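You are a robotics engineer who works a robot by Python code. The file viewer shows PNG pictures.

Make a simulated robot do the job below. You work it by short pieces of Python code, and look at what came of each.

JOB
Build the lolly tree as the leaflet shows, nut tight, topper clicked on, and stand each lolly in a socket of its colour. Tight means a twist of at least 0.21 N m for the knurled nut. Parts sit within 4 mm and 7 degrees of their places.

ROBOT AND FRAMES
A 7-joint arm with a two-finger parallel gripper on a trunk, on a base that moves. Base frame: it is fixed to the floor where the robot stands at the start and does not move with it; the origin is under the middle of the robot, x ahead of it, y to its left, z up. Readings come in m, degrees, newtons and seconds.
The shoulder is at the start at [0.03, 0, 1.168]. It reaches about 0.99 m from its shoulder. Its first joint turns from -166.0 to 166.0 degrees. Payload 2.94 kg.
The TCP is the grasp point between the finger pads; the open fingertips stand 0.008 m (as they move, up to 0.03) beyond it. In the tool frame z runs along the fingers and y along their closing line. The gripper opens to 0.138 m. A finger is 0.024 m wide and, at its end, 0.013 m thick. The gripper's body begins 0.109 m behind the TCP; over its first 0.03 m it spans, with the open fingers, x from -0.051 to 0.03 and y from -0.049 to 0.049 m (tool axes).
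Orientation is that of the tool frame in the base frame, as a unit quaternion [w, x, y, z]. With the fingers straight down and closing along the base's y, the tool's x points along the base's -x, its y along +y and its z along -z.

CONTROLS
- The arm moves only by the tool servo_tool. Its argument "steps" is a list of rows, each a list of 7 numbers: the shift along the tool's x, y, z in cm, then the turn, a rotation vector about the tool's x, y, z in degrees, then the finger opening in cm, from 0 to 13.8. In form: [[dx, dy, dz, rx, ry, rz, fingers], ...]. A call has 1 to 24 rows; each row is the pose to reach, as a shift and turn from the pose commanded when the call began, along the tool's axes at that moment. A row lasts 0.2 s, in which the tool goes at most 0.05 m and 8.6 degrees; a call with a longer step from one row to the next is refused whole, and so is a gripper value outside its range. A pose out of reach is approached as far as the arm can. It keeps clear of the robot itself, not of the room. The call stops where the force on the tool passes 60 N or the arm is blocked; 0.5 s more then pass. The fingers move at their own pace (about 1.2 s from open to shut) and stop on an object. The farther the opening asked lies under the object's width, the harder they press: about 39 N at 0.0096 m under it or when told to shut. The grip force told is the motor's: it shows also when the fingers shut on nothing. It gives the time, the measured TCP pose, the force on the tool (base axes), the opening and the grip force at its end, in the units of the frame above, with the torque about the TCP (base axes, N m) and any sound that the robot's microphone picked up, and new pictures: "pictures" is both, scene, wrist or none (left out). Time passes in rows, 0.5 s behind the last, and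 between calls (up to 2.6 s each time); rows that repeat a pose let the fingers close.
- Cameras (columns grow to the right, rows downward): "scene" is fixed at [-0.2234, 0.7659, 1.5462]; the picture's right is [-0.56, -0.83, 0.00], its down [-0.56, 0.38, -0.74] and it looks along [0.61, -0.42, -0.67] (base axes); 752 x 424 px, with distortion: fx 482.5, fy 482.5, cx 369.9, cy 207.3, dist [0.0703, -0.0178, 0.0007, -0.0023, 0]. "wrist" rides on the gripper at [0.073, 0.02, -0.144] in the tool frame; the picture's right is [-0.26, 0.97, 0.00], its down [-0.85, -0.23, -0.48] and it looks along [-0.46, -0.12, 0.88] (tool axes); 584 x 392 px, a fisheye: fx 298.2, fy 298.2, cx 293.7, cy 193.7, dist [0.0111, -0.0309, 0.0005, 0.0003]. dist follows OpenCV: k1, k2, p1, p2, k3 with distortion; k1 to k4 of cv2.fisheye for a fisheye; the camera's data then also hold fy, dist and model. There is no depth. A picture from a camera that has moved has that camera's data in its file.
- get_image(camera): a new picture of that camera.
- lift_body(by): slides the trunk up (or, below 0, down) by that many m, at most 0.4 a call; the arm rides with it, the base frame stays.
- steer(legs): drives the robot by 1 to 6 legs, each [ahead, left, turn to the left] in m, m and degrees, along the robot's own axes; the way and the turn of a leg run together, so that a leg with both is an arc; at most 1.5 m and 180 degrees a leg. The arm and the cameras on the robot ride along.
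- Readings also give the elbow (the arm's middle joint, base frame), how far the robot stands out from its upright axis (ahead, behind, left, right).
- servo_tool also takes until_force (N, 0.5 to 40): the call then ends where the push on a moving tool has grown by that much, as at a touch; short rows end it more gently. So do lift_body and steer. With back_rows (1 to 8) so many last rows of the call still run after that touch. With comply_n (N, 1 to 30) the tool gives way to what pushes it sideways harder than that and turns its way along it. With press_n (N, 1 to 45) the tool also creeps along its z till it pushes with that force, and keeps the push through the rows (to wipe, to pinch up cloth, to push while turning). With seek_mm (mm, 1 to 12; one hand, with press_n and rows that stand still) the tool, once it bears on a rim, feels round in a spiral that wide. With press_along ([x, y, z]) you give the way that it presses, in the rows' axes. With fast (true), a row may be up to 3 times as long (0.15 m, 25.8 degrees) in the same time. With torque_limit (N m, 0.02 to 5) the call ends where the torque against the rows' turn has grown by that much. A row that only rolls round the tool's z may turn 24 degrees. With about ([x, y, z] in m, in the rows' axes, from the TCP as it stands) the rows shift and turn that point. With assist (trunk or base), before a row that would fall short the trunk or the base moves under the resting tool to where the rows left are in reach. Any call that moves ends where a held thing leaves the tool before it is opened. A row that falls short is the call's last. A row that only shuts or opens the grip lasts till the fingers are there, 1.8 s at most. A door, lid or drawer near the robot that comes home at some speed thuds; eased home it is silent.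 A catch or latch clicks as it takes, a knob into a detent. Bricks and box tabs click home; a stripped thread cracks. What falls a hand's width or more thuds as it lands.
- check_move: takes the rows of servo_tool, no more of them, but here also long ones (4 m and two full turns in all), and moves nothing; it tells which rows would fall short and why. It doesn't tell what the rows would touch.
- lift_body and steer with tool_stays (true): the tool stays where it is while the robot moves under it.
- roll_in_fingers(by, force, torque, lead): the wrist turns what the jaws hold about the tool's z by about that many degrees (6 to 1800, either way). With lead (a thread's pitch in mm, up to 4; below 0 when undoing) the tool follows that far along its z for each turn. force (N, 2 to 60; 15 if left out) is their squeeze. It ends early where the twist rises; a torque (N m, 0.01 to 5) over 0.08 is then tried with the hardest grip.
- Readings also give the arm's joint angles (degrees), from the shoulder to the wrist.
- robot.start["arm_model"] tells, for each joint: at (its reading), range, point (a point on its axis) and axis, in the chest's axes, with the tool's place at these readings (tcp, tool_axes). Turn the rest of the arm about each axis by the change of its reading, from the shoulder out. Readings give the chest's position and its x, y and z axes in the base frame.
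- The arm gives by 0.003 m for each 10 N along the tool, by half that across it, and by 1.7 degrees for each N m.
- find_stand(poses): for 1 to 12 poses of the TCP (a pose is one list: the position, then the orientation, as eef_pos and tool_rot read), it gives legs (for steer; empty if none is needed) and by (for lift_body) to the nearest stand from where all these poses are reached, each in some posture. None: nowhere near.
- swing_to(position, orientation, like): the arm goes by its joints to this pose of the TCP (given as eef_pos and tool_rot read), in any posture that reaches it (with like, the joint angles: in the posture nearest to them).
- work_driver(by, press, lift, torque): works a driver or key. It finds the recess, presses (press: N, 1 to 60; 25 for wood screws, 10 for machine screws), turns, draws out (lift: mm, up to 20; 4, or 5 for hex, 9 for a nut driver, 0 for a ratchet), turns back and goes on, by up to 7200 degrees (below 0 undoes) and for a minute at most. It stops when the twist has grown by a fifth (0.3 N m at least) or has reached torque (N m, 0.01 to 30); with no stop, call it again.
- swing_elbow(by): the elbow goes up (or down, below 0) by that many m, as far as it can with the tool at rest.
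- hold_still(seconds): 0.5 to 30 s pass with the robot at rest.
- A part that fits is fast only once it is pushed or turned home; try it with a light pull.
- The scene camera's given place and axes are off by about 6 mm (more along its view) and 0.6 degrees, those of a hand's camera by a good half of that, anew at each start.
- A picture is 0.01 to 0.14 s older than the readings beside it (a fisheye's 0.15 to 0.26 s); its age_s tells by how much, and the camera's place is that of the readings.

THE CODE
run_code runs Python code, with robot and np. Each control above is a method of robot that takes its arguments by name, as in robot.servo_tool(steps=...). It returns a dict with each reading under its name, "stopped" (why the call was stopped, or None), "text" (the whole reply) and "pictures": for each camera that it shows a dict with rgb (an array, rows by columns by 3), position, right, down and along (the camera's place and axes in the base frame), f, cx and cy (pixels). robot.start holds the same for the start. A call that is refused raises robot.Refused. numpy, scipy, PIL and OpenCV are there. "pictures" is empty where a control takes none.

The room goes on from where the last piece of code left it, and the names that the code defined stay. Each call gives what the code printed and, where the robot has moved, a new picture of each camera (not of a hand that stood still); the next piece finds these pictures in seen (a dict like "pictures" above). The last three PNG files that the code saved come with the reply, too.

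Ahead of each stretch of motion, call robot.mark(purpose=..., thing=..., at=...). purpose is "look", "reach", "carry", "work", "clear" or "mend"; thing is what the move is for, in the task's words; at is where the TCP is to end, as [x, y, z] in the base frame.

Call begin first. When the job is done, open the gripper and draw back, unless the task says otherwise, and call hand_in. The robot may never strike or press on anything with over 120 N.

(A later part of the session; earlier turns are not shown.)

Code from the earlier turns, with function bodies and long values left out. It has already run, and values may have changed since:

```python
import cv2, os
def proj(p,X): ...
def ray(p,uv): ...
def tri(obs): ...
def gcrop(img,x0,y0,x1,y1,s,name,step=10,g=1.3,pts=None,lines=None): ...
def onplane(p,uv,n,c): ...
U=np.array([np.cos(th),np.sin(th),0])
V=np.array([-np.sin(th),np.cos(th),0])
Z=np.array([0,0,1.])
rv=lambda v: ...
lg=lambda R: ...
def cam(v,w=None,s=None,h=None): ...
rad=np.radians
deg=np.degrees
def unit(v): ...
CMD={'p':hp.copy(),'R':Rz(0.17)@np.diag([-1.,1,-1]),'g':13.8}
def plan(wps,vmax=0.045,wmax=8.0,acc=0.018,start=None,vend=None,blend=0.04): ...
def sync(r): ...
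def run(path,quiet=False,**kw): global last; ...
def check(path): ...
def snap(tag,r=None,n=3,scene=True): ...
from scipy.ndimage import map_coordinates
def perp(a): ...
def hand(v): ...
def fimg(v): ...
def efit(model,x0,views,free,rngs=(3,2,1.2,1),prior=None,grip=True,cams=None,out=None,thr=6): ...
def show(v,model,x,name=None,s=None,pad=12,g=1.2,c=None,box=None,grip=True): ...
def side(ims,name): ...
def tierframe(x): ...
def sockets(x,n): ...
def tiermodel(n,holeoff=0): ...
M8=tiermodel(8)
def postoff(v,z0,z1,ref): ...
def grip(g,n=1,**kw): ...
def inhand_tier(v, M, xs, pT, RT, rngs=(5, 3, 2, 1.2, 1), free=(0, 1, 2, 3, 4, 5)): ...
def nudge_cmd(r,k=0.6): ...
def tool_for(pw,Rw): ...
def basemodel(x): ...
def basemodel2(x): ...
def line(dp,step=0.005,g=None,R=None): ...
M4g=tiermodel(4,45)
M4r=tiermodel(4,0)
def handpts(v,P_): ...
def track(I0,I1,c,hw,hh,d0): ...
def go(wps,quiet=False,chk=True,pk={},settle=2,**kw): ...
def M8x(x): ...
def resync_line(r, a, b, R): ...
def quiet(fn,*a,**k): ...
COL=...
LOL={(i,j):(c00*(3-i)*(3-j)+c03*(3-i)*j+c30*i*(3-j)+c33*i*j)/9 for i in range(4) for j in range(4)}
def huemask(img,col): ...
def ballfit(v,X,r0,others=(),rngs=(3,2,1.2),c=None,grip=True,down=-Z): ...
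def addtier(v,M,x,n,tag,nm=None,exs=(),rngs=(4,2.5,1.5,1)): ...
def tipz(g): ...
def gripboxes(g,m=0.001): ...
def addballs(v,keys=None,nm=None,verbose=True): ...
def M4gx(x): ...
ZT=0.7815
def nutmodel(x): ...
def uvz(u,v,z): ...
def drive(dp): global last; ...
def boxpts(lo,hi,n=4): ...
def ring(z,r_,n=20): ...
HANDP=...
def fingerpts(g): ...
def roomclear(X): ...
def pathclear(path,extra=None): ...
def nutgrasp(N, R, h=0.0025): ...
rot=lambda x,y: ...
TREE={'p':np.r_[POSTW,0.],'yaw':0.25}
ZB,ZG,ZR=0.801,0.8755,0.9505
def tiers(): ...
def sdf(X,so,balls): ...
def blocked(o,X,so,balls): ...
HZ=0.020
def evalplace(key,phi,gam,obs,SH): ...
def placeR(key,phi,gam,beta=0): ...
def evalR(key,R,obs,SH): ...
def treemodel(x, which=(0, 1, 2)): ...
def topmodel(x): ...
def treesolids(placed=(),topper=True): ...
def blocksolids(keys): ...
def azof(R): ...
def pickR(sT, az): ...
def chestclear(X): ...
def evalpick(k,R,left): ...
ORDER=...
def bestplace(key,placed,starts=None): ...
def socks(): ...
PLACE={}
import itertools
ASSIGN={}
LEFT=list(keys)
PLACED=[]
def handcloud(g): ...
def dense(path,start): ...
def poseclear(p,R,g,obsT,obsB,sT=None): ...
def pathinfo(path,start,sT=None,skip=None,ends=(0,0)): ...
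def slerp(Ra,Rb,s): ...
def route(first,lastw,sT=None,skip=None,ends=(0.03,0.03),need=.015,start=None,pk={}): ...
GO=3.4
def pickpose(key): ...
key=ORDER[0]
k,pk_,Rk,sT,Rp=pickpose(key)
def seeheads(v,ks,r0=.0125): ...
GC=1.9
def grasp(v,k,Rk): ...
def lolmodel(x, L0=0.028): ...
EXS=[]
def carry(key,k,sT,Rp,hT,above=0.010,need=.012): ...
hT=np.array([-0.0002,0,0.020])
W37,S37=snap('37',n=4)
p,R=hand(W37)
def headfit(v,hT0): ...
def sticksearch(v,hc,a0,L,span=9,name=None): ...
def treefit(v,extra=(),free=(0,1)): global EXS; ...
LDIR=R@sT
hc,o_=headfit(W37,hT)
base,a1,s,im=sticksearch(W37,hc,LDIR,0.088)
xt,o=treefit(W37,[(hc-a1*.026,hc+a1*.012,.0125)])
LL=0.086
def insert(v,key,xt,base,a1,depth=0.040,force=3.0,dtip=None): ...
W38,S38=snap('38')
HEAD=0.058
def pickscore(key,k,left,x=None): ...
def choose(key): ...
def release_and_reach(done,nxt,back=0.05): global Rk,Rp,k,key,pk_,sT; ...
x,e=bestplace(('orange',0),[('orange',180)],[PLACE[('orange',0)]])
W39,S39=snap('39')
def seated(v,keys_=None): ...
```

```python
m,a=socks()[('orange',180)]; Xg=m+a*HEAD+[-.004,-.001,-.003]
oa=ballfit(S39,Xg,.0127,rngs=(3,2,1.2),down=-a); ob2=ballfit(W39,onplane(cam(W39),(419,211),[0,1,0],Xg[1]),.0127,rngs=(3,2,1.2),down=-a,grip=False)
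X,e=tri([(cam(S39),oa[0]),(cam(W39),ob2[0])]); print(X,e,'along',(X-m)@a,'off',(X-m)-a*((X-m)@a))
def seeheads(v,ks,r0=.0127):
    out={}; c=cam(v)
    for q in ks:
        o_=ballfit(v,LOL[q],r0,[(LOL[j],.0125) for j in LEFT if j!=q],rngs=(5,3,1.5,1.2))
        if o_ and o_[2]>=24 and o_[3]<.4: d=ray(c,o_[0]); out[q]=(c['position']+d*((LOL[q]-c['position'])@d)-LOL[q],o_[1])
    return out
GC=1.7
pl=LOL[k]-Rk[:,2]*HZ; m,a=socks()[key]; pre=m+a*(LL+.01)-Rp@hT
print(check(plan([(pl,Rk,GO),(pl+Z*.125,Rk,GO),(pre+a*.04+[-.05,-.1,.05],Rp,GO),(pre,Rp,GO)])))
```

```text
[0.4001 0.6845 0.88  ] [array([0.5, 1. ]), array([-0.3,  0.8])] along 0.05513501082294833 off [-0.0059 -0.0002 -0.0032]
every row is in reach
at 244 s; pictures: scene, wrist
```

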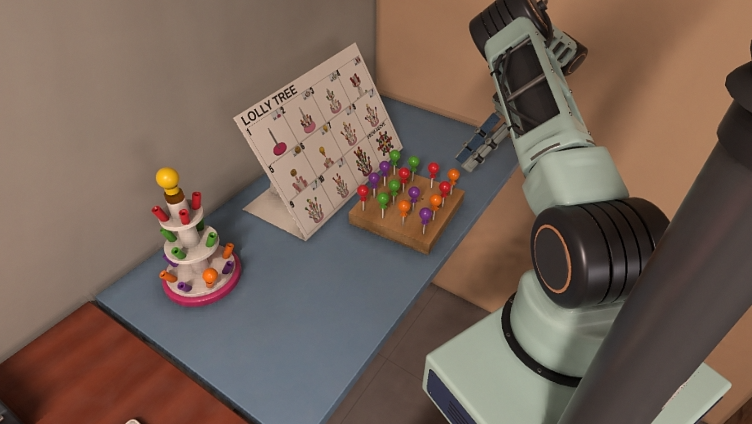

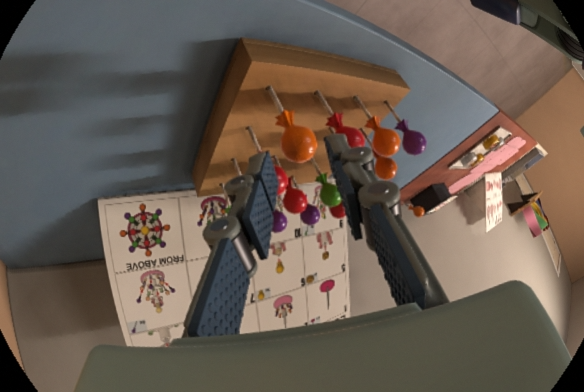

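```python
HEAD=0.057
def headpos(q):
    m,a=socks()[q]; e=unit(np.cross(np.cross(Z,a),a)); return m+a*.056+e*.006
def treesolids(placed=(),topper=True):
    b,g,r_=tiers(); P_=TREE['p']; so=M8(b)[1]+M4g(g)[1]+M4r(r_)[1]+[(P_+Z*ZT,P_+Z*ZB,.075),(P_+Z*.99,P_+Z*1.007,.015),(P_+Z*1.0,P_+Z*1.03,.0102)]
    balls=[(P_+Z*1.039,.018)]; S=socks()
    for q in placed:
        m,a=S[q]; h=headpos(q); so+=[(m,h,.002),(h+unit(m-h)*.027,h,.009)]; balls.append((h,.0135))
    return so,balls
print(headpos(('orange',180)))
def measure(v,key,name='a.png',hT0=None):
    global LDIR
    p,R=hand(v); LDIR=R@sT; hc,o_=headfit(v,np.array([0,0.0003,HZ]) if hT0 is None else hT0)
    base,a1,s,im=sticksearch(v,hc,LDIR,LL)
    xt,o=treefit(v,[(hc-a1*.026,hc+a1*.012,.0125)]); m,a=socks()[key]; m=m+np.r_[xt[:2]-TREE['p'][:2],0]; tip=base-a1*LL
    print('head in tool',np.round(R.T@(hc-p)*1e3,1),'stick turned %.1f score %.1f'%(deg(np.arccos(min(1,a1@LDIR))),s),'tree',np.round((xt[:2]-TREE['p'][:2])*1e3,1),len(o['dat'][0][2]),'med %.2f'%(np.median(abs(o['res']))*.3))
    c=cam(v); uv=proj(c,[m,hc]); ce=uv.mean(0).astype(int); hw=int(max(50,np.abs(uv-ce).max()+22)); x0,y0=max(0,ce[0]-hw),max(0,ce[1]-hw)
    e1,e2=perp(a); t=np.linspace(0,6.283,30)[:,None]; s_=int(850/(2*hw))
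    im1=gcrop(c['rgb'],x0,y0,x0+2*hw,y0+2*hw,s_,None,10,1.25,pts=proj(c,[tip,m]),lines=[proj(c,m+.0088*(np.cos(t)*e1+np.sin(t)*e2))])
    return dict(xt=xt,base=base,a1=a1,im=[im1,im],tip=tip,m=m,hc=hc)
def sceneview(v,pts,hw=32,s=11):
    uv=proj(cam(v),pts); ce=uv.mean(0).astype(int); return gcrop(v['rgb'],ce[0]-hw,ce[1]-hw-6,ce[0]+hw,ce[1]+hw+6,s,None,10,1.25,pts=uv)
r=grasp(W39,k,Rk)
W40,S40=snap('40'); p,R=hand(W40); LDIR=R@sT; hc,o_=headfit(W40,np.array([0,0.0003,HZ])); hT=R.T@(hc-p); print('head in tool',hT*1e3)
base,a1,s,im=sticksearch(W40,hc,LDIR,0.064); print('stick',deg(np.arccos(a1@LDIR)),s)
hT[1]=0
r=carry(key,k,sT,Rp,hT,above=0.009)
W41,S41=snap('41',n=4); M_=measure(W41,key,hT0=hT)
side(M_['im']+[sceneview(S41,[M_['m'],M_['tip'],M_['hc']])],'a.png')
```

```text
[0.4003 0.6847 0.8811]
head offset mm [ 0.5163 -0.575  -0.602 ] 1 True
t 246.1 stop None | pos [0.3815, 0.111, 0.8882] err mm [ 0.6 -0.9  2. ] deg [-0.14 -0.04  0.06] | F [0.5, -0.3, -1.6] T [0.0, -0.03, -0.03] | gap 0.0257 26.1 | q [20.5, 72.0, -47.4, 74.2, -107.8, -98.0, 37.4] | chest z 1.1696
   >> mean force: [-0.04, 0.0, -0.2]
   >> joints allow a turn about the tool's z of: [130.0, -220.0]
head in tool [ 2.6465 -0.1227 21.048 ]
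stick 1.4000000000005748 18.058813663394155
route 4 {'room': 0.0007, 'chest': 0.3259, 'tree': 0.0383, 'lol': 0.05, 'stick': 0.0106, 'wmin': 0.5243, 'wmax': 0.6849}
t 250.8 stop None | pos [0.6093, 0.6784, 0.9383] err mm [0.3 1.7 0.6] deg [-0.01  0.28  0.17] | F [-0.2, 0.1, -0.5] T [-0.01, 0.03, -0.01] | gap 0.0257 26.3 | q [-34.2, 72.8, -49.3, 48.7, -102.4, -70.8, 151.8] | chest z 1.168
   >> mean force: [-0.32, -0.15, -0.38]
   >> joints allow a turn about the tool's z of: [20.0, -330.0]
head in tool [ 2.7  0.1 21.1] stick turned 1.7 score 21.7 tree [ 1.1 -0.1] 178 med 0.29
at 251 s; pictures: scene, wrist, a.png
```

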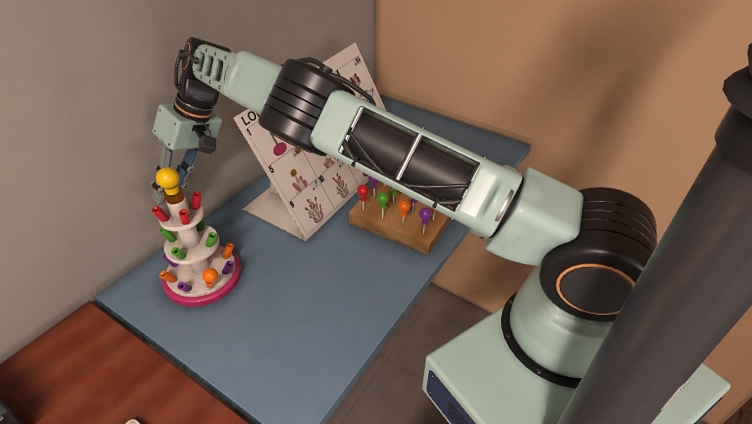

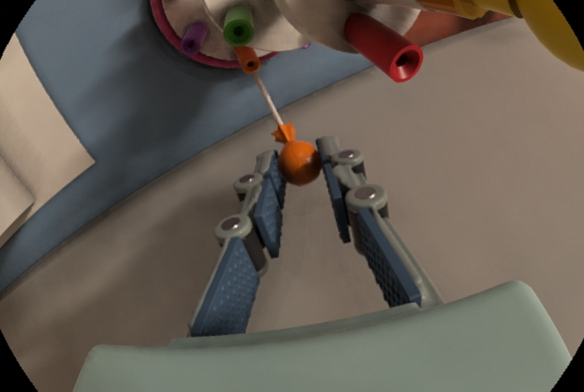

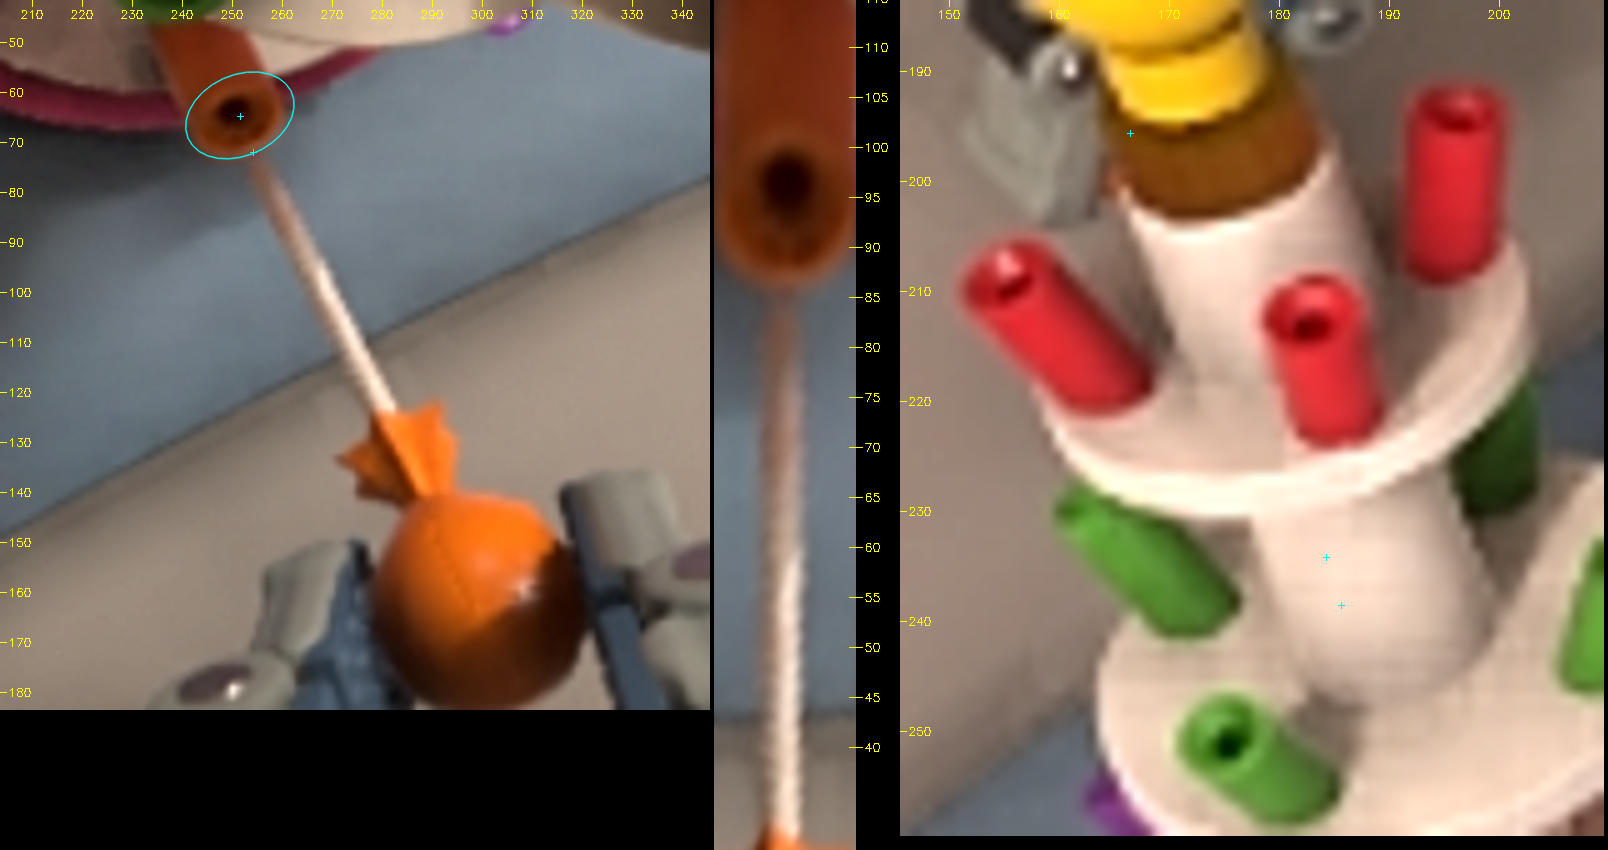

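```python
def insert(v,key,M_,depth=0.036,force=3.0,tipshift=0.0,dm=np.zeros(3)):
    p,R=hand(v); m,a=socks()[key]; m=M_['m']+dm; a1=M_['a1']; tip=M_['base']-a1*LL
    if tipshift:  # the tip is seen further along (or short of) the stick's line than predicted: swing it in the plane of sight
        c=cam(v)['position']; d=unit(tip-a1*tipshift-c); b=(M_['base']-c)@d; q=b*b-(np.linalg.norm(M_['base']-c)**2-LL**2); tip=c+d*(b+np.sqrt(max(q,0))); a1=unit(M_['base']-tip)
    h=(tip-m)@a; lat=(tip-m)-h*a; ax=np.cross(a1,a); print('tip above mouth %.1f mm, off axis'%(h*1e3),np.round(R.T@lat*1e3,1),'angle %.1f'%deg(np.linalg.norm(ax)))
    tT=R.T@(tip-p); Rn=rv(ax*.7)@CMD['R']; t0=CMD['p']+CMD['R']@tT-lat
    ds=[min(0.003,h-0.005)]
    while ds[-1]<h+depth: ds.append(ds[-1]+0.004)
    path=[(t0-a*d-Rn@tT,Rn,GC) for d in ds]; a_=t0-Rn@tT; t=check(path)
    if not t.startswith('every row'): raise RuntimeError(t)
    r=run(path,until_force=force)
    if r['stopped']: resync_line(r,a_,a_-a,Rn)
    went=(p+(a_-v['cmd'][0])-np.array(r['eef_pos']))@a; print('depth of tip in socket %.1f mm'%((went-h)*1e3)); return r,went-h
r,dep=insert(W41,key,M_)
W42,S42=snap('42')
gcrop(W42['rgb'],210,40,360,200,6,'a.png',10,1.3)
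```

```text
tip above mouth 9.8 mm, off axis [ 0.7 -0.5 -0.7] angle 1.7
t 253.6 stop stopped in row 11: the force on the tool changed by as much as was asked; the commanded pose now lies on the row's line, as far along as the tool got | pos [0.5922, 0.6773, 0.9031] err mm [4.2 1.8 7.6] deg [-0.41 -0.05  0.4 ] | F [1.0, -0.6, -0.6] T [0.02, -0.06, 0.01] | gap 0.0257 25.1 | q [-36.5, 72.6, -47.5, 56.5, -100.1, -66.9, 146.4] | chest z 1.168
   >> joints allow a turn about the tool's z of: [20.0, -340.0]
   >> stopped in row 11: the force on the tool changed by as much as was asked; the commanded pose now lies on the row's line, as far along as the tool got
depth of tip in socket 29.9 mm
at 254 s; pictures: scene, wrist, a.png
```

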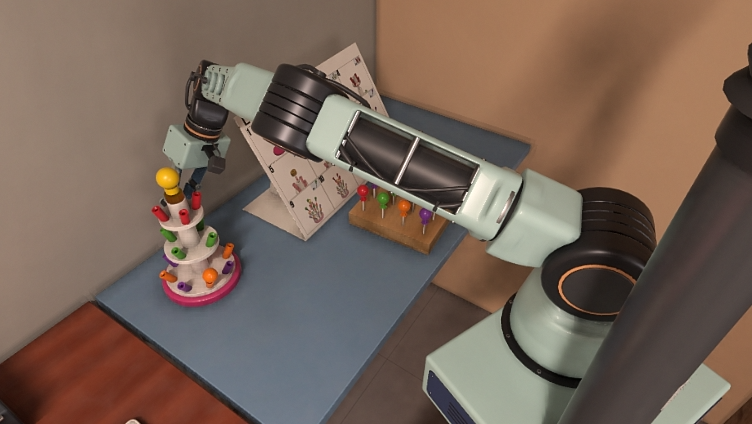

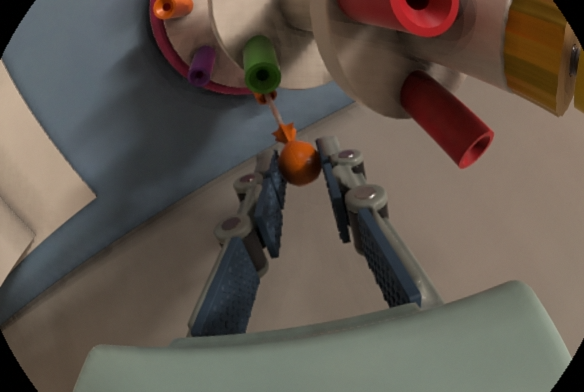

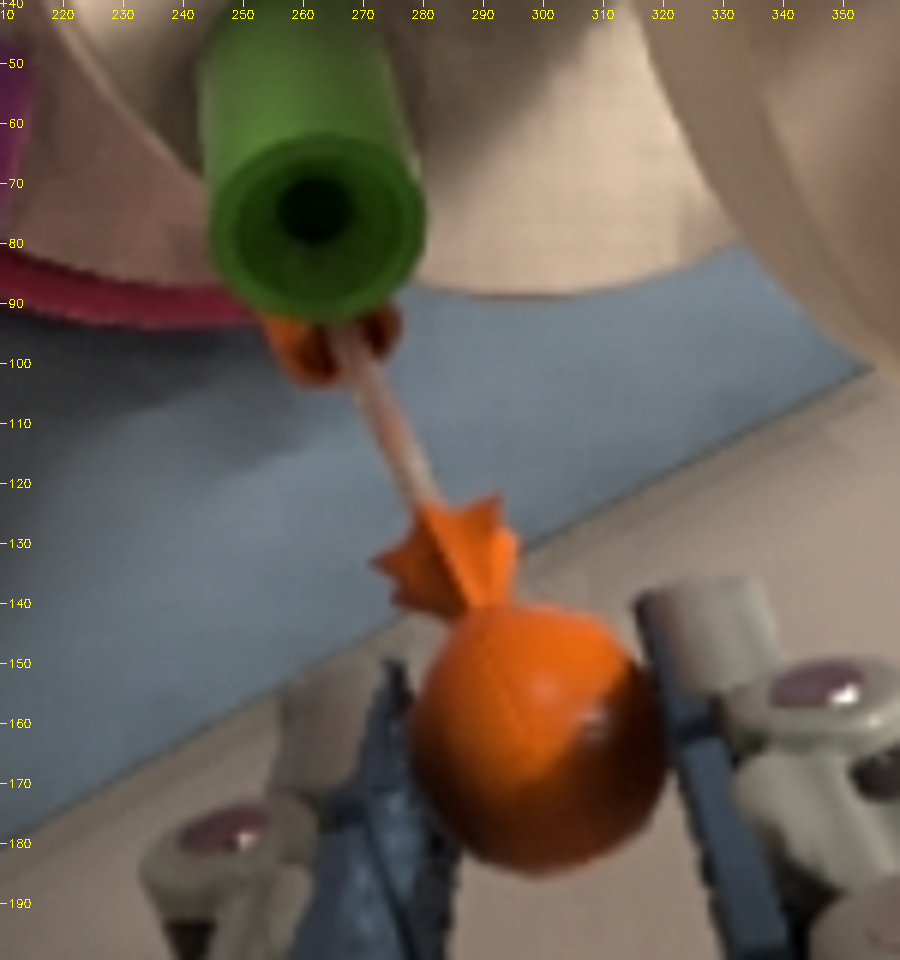

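```python
def margin(e): return min(e['room'],e['tree'],e['lol']+.004,e.get('stick',1)+.003,e['chest']-.02,e['wmin']-.27,.71-e['wmax'])
def route(first,lastw,sT=None,skip=None,ends=(0.03,0.03),need=.015,start=None,pk={},floor=.008):
    start=start or (CMD['p'],CMD['R'],CMD['g']); a,b=first[-1],lastw[0]; cands=[[]]
    for s in(.25,.5,.75):
        for du,dz in((0,.03),(-.04,0),(-.04,.04),(0,.07),(-.08,.03),(0,.11),(-.05,.09),(0.04,0.04),(0.08,0.04)):
            cands.append([(a[0]+(b[0]-a[0])*s+U*du+Z*dz,slerp(a[1],b[1],s),b[2])])
    for du,dz in((0,.04),(0,.08),(-.05,.05),(0,.12),(-.1,.04)):
        for s1,s2 in((.1,.5),(.5,.9),(.2,.8)):
            cands.append([(a[0]+(b[0]-a[0])*s+U*du+Z*dz,slerp(a[1],b[1],s),b[2]) for s in(s1,s2)])
    def length(c): W=[a]+c+[b]; return sum(np.linalg.norm(y[0]-x[0]) for x,y in zip(W,W[1:]))+.01*len(c)
    cands.sort(key=length); best=None
    for c in cands:
        w=first+c+lastw; e=pathinfo(plan(w,start=start,**pk),start,sT,skip,ends); m=margin(e)
        if best is None or m>best[0]: best=(m,w,e)
        if m>=need: break
    print('route',len(best[1]),best[2])
    if best[0]<floor: raise RuntimeError('no route with room')
    return best[1]
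def approach(key,Rp,hT,above):
    # last way point before the socket: the offset with the most room for hand and stick
    m,a=socks()[key]; pre=m+a*(LL+above)-Rp@hT; obsT=treesolids(PLACED); obsB=blocksolids(LEFT); s=Rp.T@a; best=None
    for d in (a*.035,a*.025-Rp[:,2]*.015,a*.015-Rp[:,2]*.025,-Rp[:,2]*.035,Z*.03,Z*.02-Rp[:,2]*.02,a*.015,a*.015-V*.025,a*.01+Z*.01-V*.025):
        mg=min(margin(dict(e,wmax=-e['wmax'])) for e in (poseclear(pre+d*f,Rp,2.5,obsT,obsB,s) for f in(.6,1)))
        sc_=min(mg,.016)+.03*(d@a)
        if best is None or sc_>best[0]: best=(sc_,d)
    return pre,pre+best[1]
def carry(key,k,sT,Rp,hT,above=0.009,need=.013):
    m,a=socks()[key]; p0=CMD['p'].copy(); R0=CMD['R']
    if k in LEFT: LEFT.remove(k)
    pre,ap=approach(key,Rp,hT,above); pk=dict(vmax=0.046,acc=0.014,blend=0.03)
    w=route([(p0+Z*0.12,R0,GC)],[(ap,Rp,GC),(pre,Rp,GC)],sT=sT,ends=(0.10,0.015),need=need,pk=pk)
    robot.mark(purpose='carry',thing=key[0]+' lolly',at=(m+a*HEAD-Rp@hT).tolist())
    return go(w,pk=pk)
def cyclecheck(key,q,az,back):
    Rp=placeR(key,*PLACE[key]); m,a=socks()[key]; s=Rp.T@a; R=pickR(s,az); p=LOL[q]-R[:,2]*HZ; pre=m+a*(LL+.009)-Rp[:,2]*HZ; b=CMD['p']-CMD['R'][:,2]*back
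    W=[(b,CMD['R']),((b+p)/2+Z*.09,slerp(CMD['R'],R,.5)),(p-R[:,2]*.075,R),(p,R),(p+Z*.12,R),((p+pre)/2+Z*.12,slerp(R,Rp,.5)),(pre+a*.03,Rp),(pre-a*.042,Rp),(pre-a*.042-Rp[:,2]*.05,Rp)]
    return check([(x,y,GO) for x,y in W])
def choose(key,back=.05):
    col=key[0]; ks=[q for q in LEFT if COL[q[0]][q[1]]==col]; sk=[q for q in ORDER if q[0]==col and q not in PLACED and q!=key]
    T_={(a,b):pickscore(a,b,LEFT)[0] for a in sk for b in ks}; Rp=placeR(key,*PLACE[key]); s_=Rp.T@socks()[key][1]; C_=[]
    for b in ks:
        rest=max([sum(T_[a,c] for a,c in zip(sk,pm)) for pm in itertools.permutations([c for c in ks if c!=b])])
        for az in range(-64,101,5):
            R=pickR(s_,az); e=evalpick(b,R,LEFT)
            s=min(e['lol'],.007)*3+min(e['room'],.025)+min(e['chest'],.08)*.5-max(0,.33-e['wmin'])-max(0,e['wmax']-.66)-np.linalg.norm(lg(R.T@Rp))*.004-np.linalg.norm(lg(R.T@CMD['R']))*.002
            if e['lol']>.004 and e['wmin']>.29: C_.append((s+.6*rest,b,az,e))
    C_.sort(key=lambda c:-c[0])
    for s,b,az,e in C_[:14]:
        t=cyclecheck(key,b,az,back)
        if t.startswith('every row'): ASSIGN[key]=(b,az); print(key,b,az,{k:round(float(v),3) for k,v in e.items()}); return
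        print('  no:',b,az,t[:150])
    raise RuntimeError('no cycle in reach')
def release_and_reach(done,nxt,back=0.05):
    global key,k,pk_,Rk,sT,Rp
    if done not in PLACED: PLACED.append(done)
    x,e=bestplace(nxt,PLACED,[PLACE[nxt]]); PLACE[nxt]=x; print(np.round(x),{a:round(float(b),3) for a,b in e.items()})
    choose(nxt,back); key=nxt; k,pk_,Rk,sT,Rp=pickpose(key)
    w=route([(CMD['p']-CMD['R'][:,2]*back,CMD['R'],GO)],[(pk_-Rk[:,2]*.075,Rk,GO),(pk_-Rk[:,2]*.035,Rk,GO)],skip=k,ends=(0.028,0.0),need=.012,pk=dict(blend=.03),start=(CMD['p'],CMD['R'],GO))
    robot.mark(purpose='clear',thing=done[0]+' lolly',at=(CMD['p']-CMD['R'][:,2]*back).tolist())
    if CMD['g']<3: run([(CMD['p'],CMD['R'],GO)],quiet=True)
    robot.mark(purpose='reach',thing=key[0]+' lolly',at=pk_.tolist())
    return go(w,pk=dict(blend=.03))
def seated(v):
    out={}
    for q in PLACED:
        X=headpos(q); o_=ballfit(v,X,.0127,[(headpos(j),.0125) for j in PLACED if j!=q],rngs=(3,2,1.2),down=-socks()[q][1])
        if o_: out[q]=(np.round(o_[0]-proj(cam(v),X)[0],1).tolist(),int(o_[2]))
    return out
def overview(w,s,name='a.png'):
    side([gcrop(s['rgb'],125,140,265,315,5,None,20,1.2,pts=proj(cam(s),[headpos(q) for q in PLACED])),gcrop(w['rgb'],170,30,430,260,3,None,20,1.2,pts=proj(cam(w),[LOL[q] for q in LEFT]))],name)
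r=release_and_reach(('orange',0),('orange',90))
W43,S43=snap('43'); overview(W43,S43)
```

```text
[145.  26.   0.] {'wmax': 0.671, 'wmin': 0.659, 'room': 0.064, 'tree': 0.02, 'vis': 1.0, 'tilt': 16.013, 'azy': 58.152, 'ys': 0.023}
('orange', 90) (1, 0) 76 {'lol': 0.007, 'room': 0.049, 'chest': 0.271, 'wmin': 0.468, 'wmax': 0.476}
route 4 {'room': 0.0123, 'chest': 0.2731, 'tree': 0.015, 'lol': 0.0111, 'wmin': 0.4597, 'wmax': 0.6457}
t 258.0 stop None | pos [0.3352, 0.1901, 0.9267] err mm [ 1.8 -1.   3.4] deg [-0.07  0.15  0.11] | F [0.0, -0.2, 0.1] T [0.01, 0.0, -0.02] | gap 0.0337 0.0 | q [-1.1, 51.2, -52.6, 107.0, -115.5, -75.0, 19.9] | chest z 1.1683
   >> mean force: [0.01, 0.59, -0.2]
   >> joints allow a turn about the tool's z of: [160.0, -220.0]
at 258 s; pictures: scene, wrist, a.png
```

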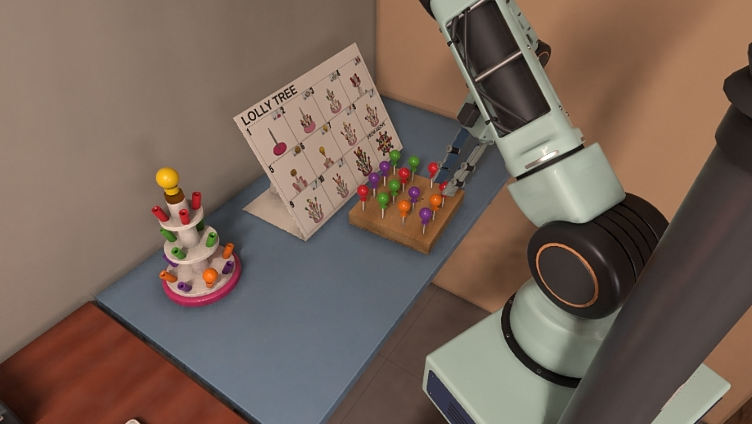

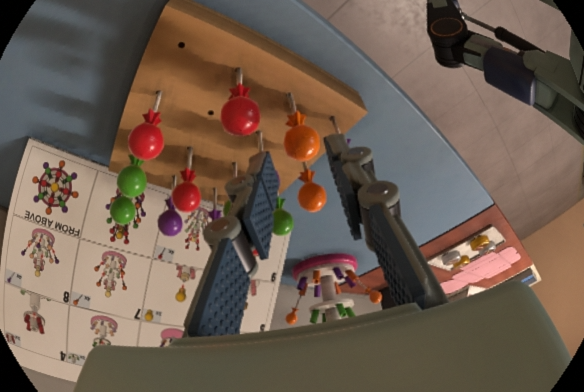

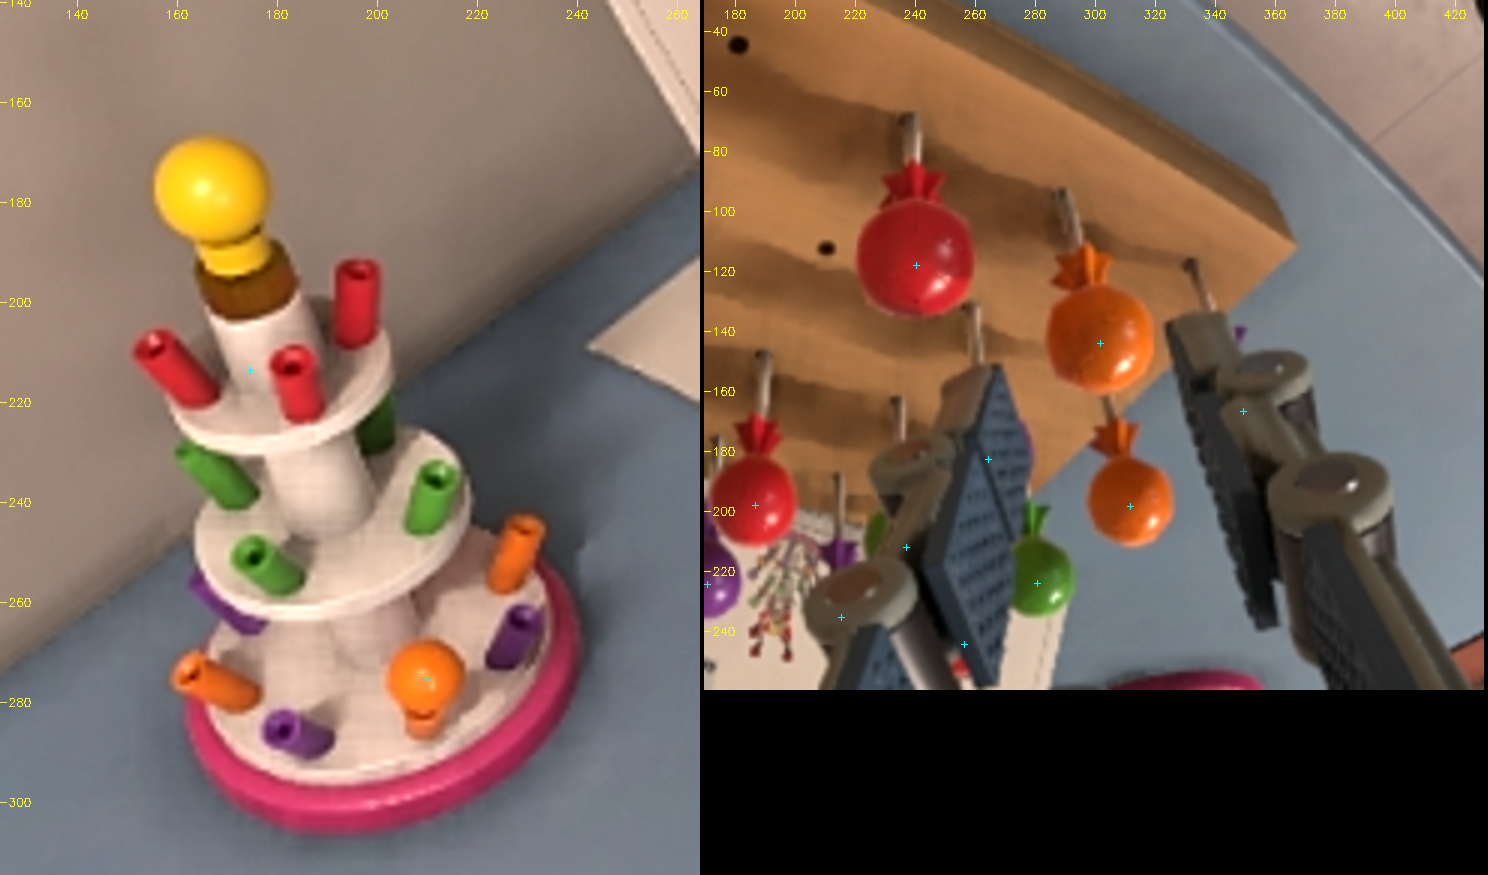

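```python
NS=[44]
def nsnap(n=3):
    NS[0]+=1; return snap(str(NS[0]),n=n)
def pick_and_carry(Wv):
    global hT,LDIR,M_,Wi,Si
    p,R=hand(Wv); CMD['p']=CMD['p']+0.8*(p-CMD['p']); CMD['R']=rv(0.5*lg(R@CMD['R'].T))@CMD['R']
    r=grasp(Wv,k,Rk)
    if not 0.022<r['finger_gap']<0.028: raise RuntimeError('odd grip')
    Wg,Sg=nsnap(2); p,R=hand(Wg); LDIR=R@sT; hc,o_=headfit(Wg,np.array([0,0.0003,HZ])); hT=R.T@(hc-p); print('head in tool',np.round(hT*1e3,1)); hT[1]=0
    r=carry(key,k,sT,Rp,hT)
    Wi,Si=nsnap(4); M_=measure(Wi,key,hT0=hT)
    side(M_['im']+[sceneview(Si,[M_['m'],M_['tip'],M_['hc']])],'a.png')
pick_and_carry(W43)
```

```text
head offset mm [-0.3959 -0.5629 -0.6456] 3 True
t 260.1 stop None | pos [0.3373, 0.2076, 0.891] err mm [0.5 1.8 0.5] deg [-0.02  0.25 -0.01] | F [-0.3, 0.7, 0.7] T [0.01, 0.01, 0.03] | gap 0.0279 36.4 | q [-1.4, 54.0, -49.5, 108.7, -111.7, -71.4, 18.0] | chest z 1.1683
   >> mean force: [0.22, 0.35, 0.04]
   >> joints allow a turn about the tool's z of: [160.0, -220.0]
head in tool [ 0.3  0.3 20.1]
route 5 {'room': 0.0637, 'chest': 0.1764, 'tree': 0.0316, 'lol': 0.05, 'stick': 0.014, 'wmin': 0.3574, 'wmax': 0.6767}
t 265.2 stop None | pos [0.4916, 0.7991, 0.9372] err mm [-1.   0.9 -0.6] deg [0.14 0.06 0.23] | F [-0.4, -1.2, 0.1] T [0.05, 0.04, 0.02] | gap 0.0279 36.7 | q [-66.3, 78.1, -70.0, 50.2, -122.9, -70.7, 143.3] | chest z 1.1679
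   >> mean force: [-0.12, 0.03, -0.41]
   >> joints allow a turn about the tool's z of: [30.0, -330.0]
head in tool [ 0.4  0.4 20.2] stick turned 2.2 score 28.6 tree [ 0.6 -0.3] 321 med 0.30
at 265 s; pictures: scene, wrist, a.png
```

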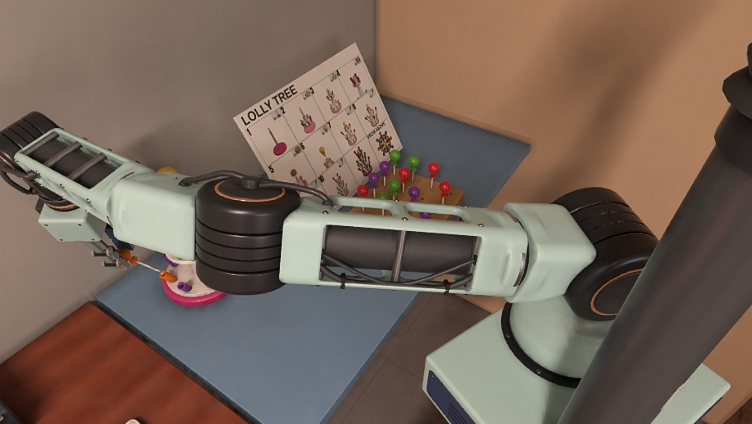

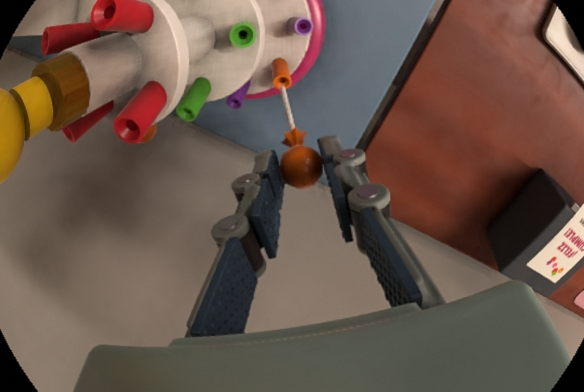

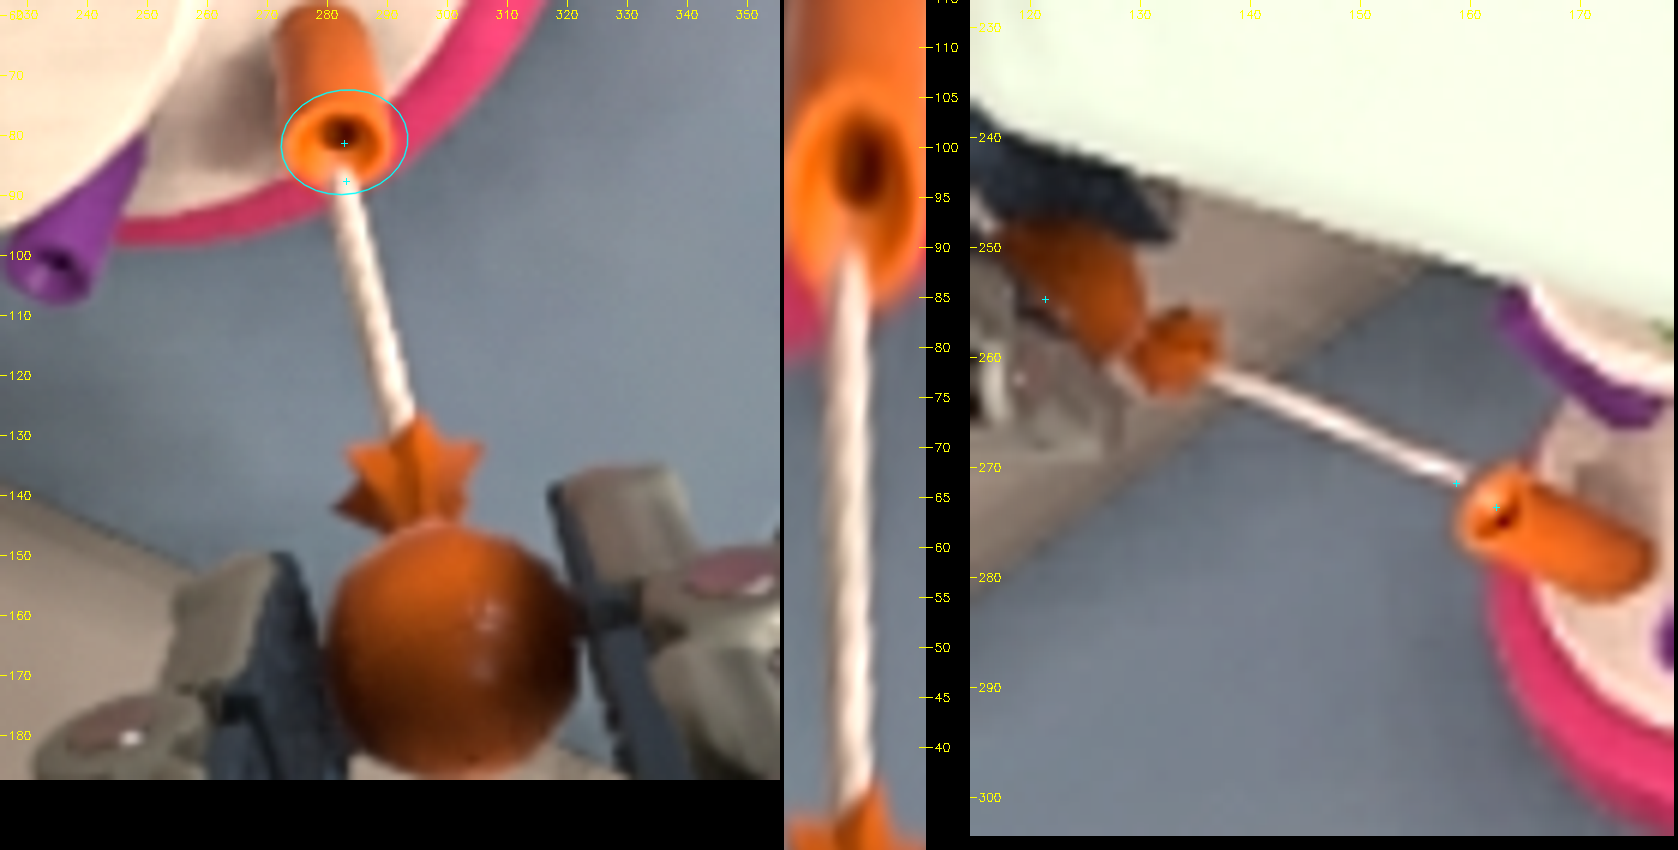

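```python
LL=0.0875
def finish(nxt,**kw):
    global Wp,Sp
    r,dep=insert(Wi,key,M_,**kw)
    if not(r['stopped'] and 0.025<dep<0.036):
        w,s=nsnap(); side([gcrop(w['rgb'],220,40,380,200,5,None,10,1.3),sceneview(s,[M_['m'],M_['tip']])],'a.png'); print('NOT SEATED AS EXPECTED'); return False
    if nxt is None: return True
    release_and_reach(key,nxt); Wp,Sp=nsnap(); print(seated(Sp)); overview(Wp,Sp,'b.png'); return True
finish(('orange',270))
```

```text
tip above mouth 8.1 mm, off axis [ 0.1 -0.6 -0.1] angle 2.2
t 267.9 stop stopped in row 11: the force on the tool changed by as much as was asked; the commanded pose now lies on the row's line, as far along as the tool got | pos [0.494, 0.7816, 0.906] err mm [-0.5  6.6  9.1] deg [0.2  0.14 0.34] | F [0.1, 0.8, 0.1] T [0.06, -0.01, -0.01] | gap 0.0279 35.7 | q [-66.2, 79.1, -68.2, 54.7, -120.8, -67.3, 140.0] | chest z 1.1678
   >> joints allow a turn about the tool's z of: [30.0, -320.0]
   >> stopped in row 11: the force on the tool changed by as much as was asked; the commanded pose now lies on the row's line, as far along as the tool got
depth of tip in socket 28.2 mm
[-34.  16.  30.] {'wmax': 0.528, 'wmin': 0.524, 'room': 0.027, 'tree': 0.02, 'vis': 1.0, 'tilt': 41.672, 'azy': 32.095, 'ys': 7.684}
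('orange', 270) (0, 1) 71 {'lol': 0.008, 'room': 0.046, 'chest': 0.296, 'wmin': 0.472, 'wmax': 0.481}
route 5 {'room': 0.075, 'chest': 0.2163, 'tree': 0.0086, 'lol': 0.0121, 'wmin': 0.3947, 'wmax': 0.6571}
t 272.6 stop None | pos [0.366, 0.2673, 0.9258] err mm [ 0.9 -0.  -1.2] deg [-0.08  0.06  0.03] | F [0.4, -0.4, 0.3] T [0.0, 0.02, 0.02] | gap 0.0342 0.0 | q [-21.0, 51.4, -57.1, 106.7, -120.9, -69.0, 45.5] | chest z 1.1679
   >> mean force: [-0.41, -0.12, 0.01]
   >> joints allow a turn about the tool's z of: [130.0, -250.0]
{('orange', 180): ([-0.2, -0.6], 48), ('orange', 0): ([-2.4, -2.0], 28), ('orange', 90): ([-1.6, -0.7], 37)}
at 273 s; pictures: scene, wrist, b.png
```

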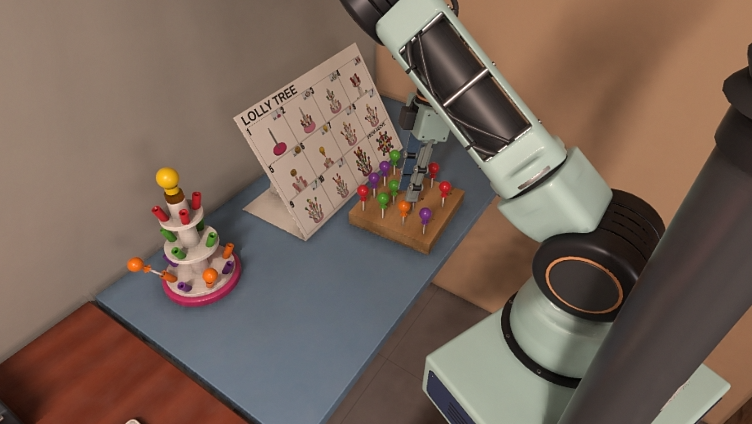

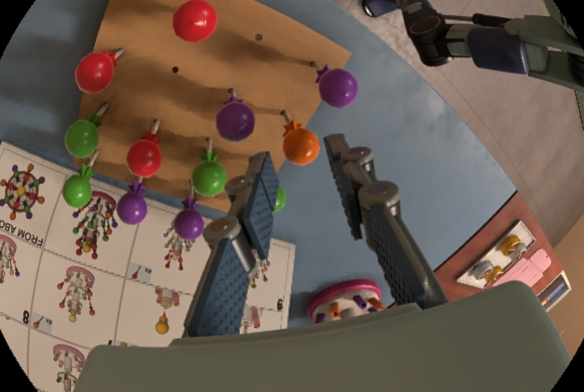

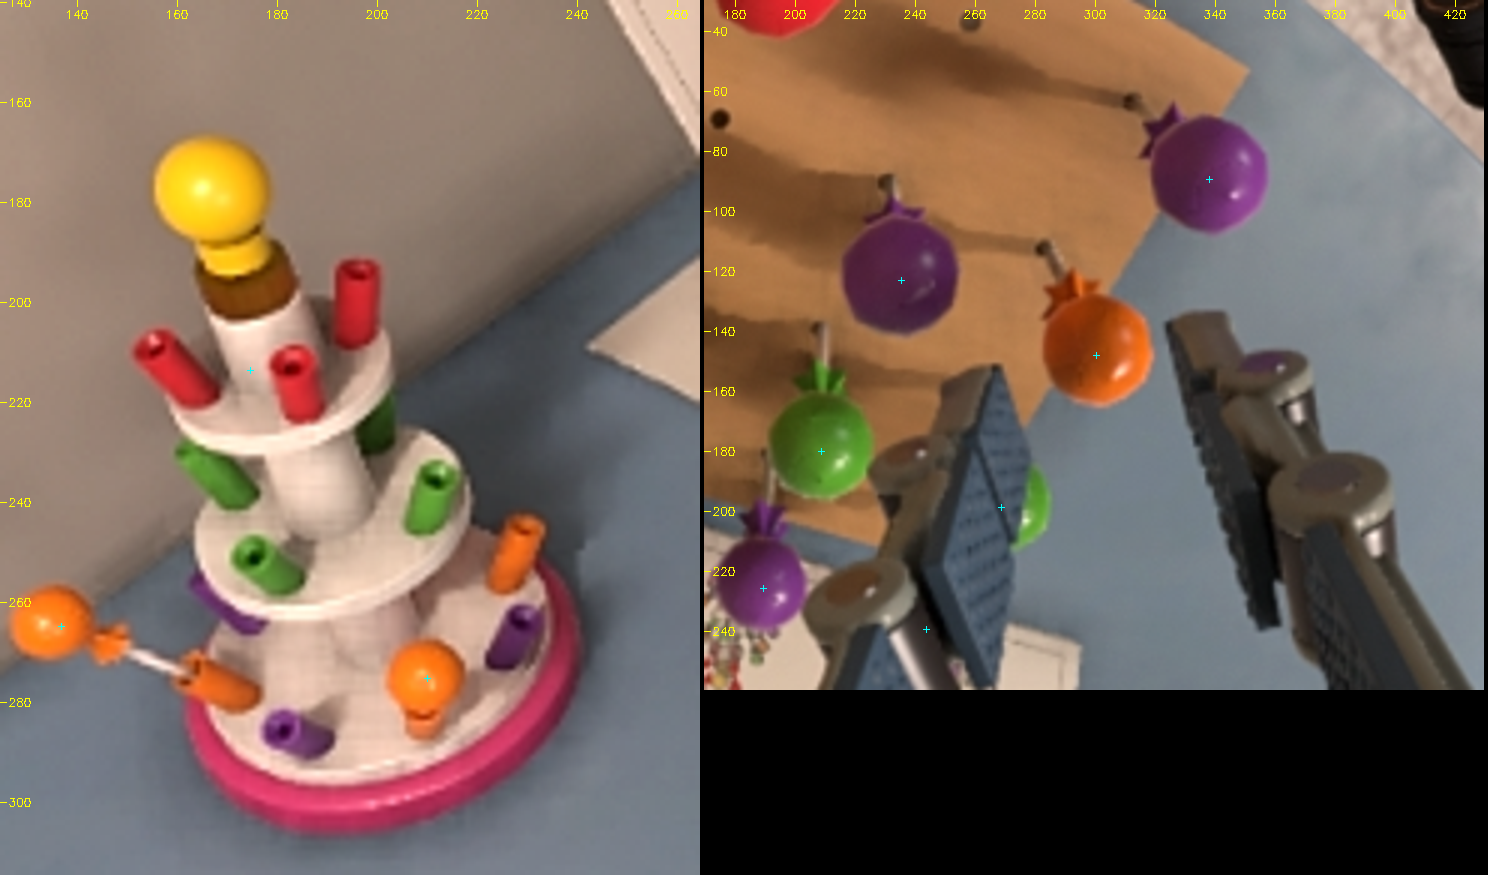

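```python
HEAD=0.059
def headpos(q):
    m,a=socks()[q]; e=unit(np.cross(np.cross(Z,a),a)); return m+a*.059+e*.006
pick_and_carry(Wp)
```

```text
head offset mm [-0.6825 -0.6555 -0.4714] 4 True
t 274.6 stop None | pos [0.3625, 0.2776, 0.8927] err mm [-0.5  1.7 -0.1] deg [-0.12 -0.06  0.11] | F [-0.1, 0.6, 0.3] T [0.04, 0.05, 0.0] | gap 0.0281 35.2 | q [-20.4, 54.1, -54.1, 108.0, -117.5, -65.6, 43.6] | chest z 1.1679
   >> mean force: [-0.15, 0.08, -0.12]
   >> joints allow a turn about the tool's z of: [130.0, -250.0]
Traceback (most recent call last):
  File "code91", line 4, in <module>
    pick_and_carry(Wp)
    ~~~~~~~~~~~~~~^^^^
  File "code89", line 8, in pick_and_carry
    if not 0.022<r['finger_gap']<0.028: raise RuntimeError('odd grip')
                                        ^^^^^^^^^^^^^^^^^^^^^^^^^^^^^^
RuntimeError: odd grip
at 275 s; pictures: scene, wrist
```

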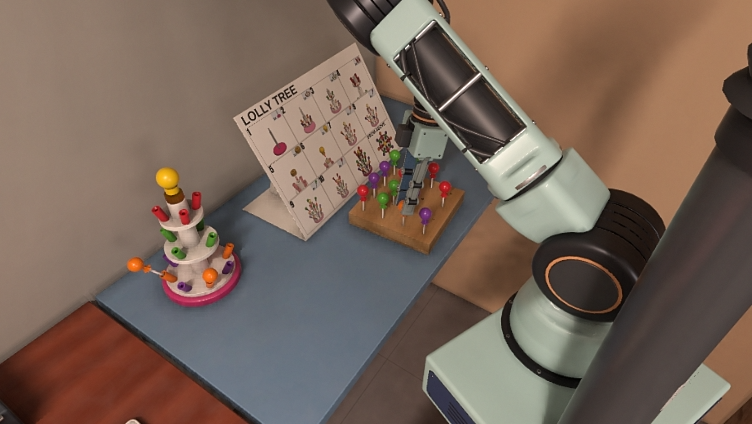

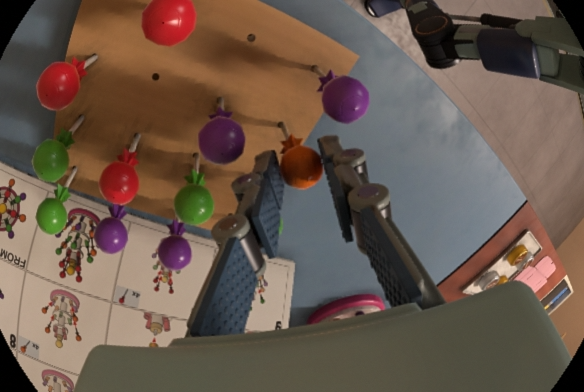

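```python
def carry_on():
    global hT,LDIR,M_,Wi,Si
    Wg,Sg=nsnap(2); p,R=hand(Wg); LDIR=R@sT; hc,o_=headfit(Wg,np.array([0,0.0003,HZ])); hT=R.T@(hc-p); print('head in tool',np.round(hT*1e3,1)); hT[1]=0
    r=carry(key,k,sT,Rp,hT)
    Wi,Si=nsnap(4); M_=measure(Wi,key,hT0=hT)
    side(M_['im']+[sceneview(Si,[M_['m'],M_['tip'],M_['hc']])],'a.png')
def pick_and_carry(Wv):
    p,R=hand(Wv); CMD['p']=CMD['p']+0.8*(p-CMD['p']); CMD['R']=rv(0.5*lg(R@CMD['R'].T))@CMD['R']
    r=grasp(Wv,k,Rk)
    if not 0.022<r['finger_gap']<0.031: raise RuntimeError('odd grip')
    carry_on()
carry_on()
```

```text
head in tool [ 0.4  0.1 20.2]
route 3 {'room': 0.04, 'chest': 0.3099, 'tree': 0.05, 'lol': 0.05, 'stick': 0.0268, 'wmin': 0.4819, 'wmax': 0.5223}
t 277.8 stop None | pos [0.4956, 0.5629, 0.9333] err mm [-0.4  2.3 -1.6] deg [-0.17  0.03  0.08] | F [-0.4, -0.2, -1.0] T [-0.01, 0.01, -0.01] | gap 0.0281 35.3 | q [-33.2, 56.0, -44.6, 96.2, -89.5, -72.0, 102.1] | chest z 1.167
   >> mean force: [-0.31, -0.06, -0.17]
   >> joints allow a turn about the tool's z of: [70.0, -270.0]
head in tool [ 0.5  0.2 20.2] stick turned 2.3 score 28.4 tree [ 0.6 -0.9] 506 med 0.29
at 278 s; pictures: scene, wrist, a.png
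```

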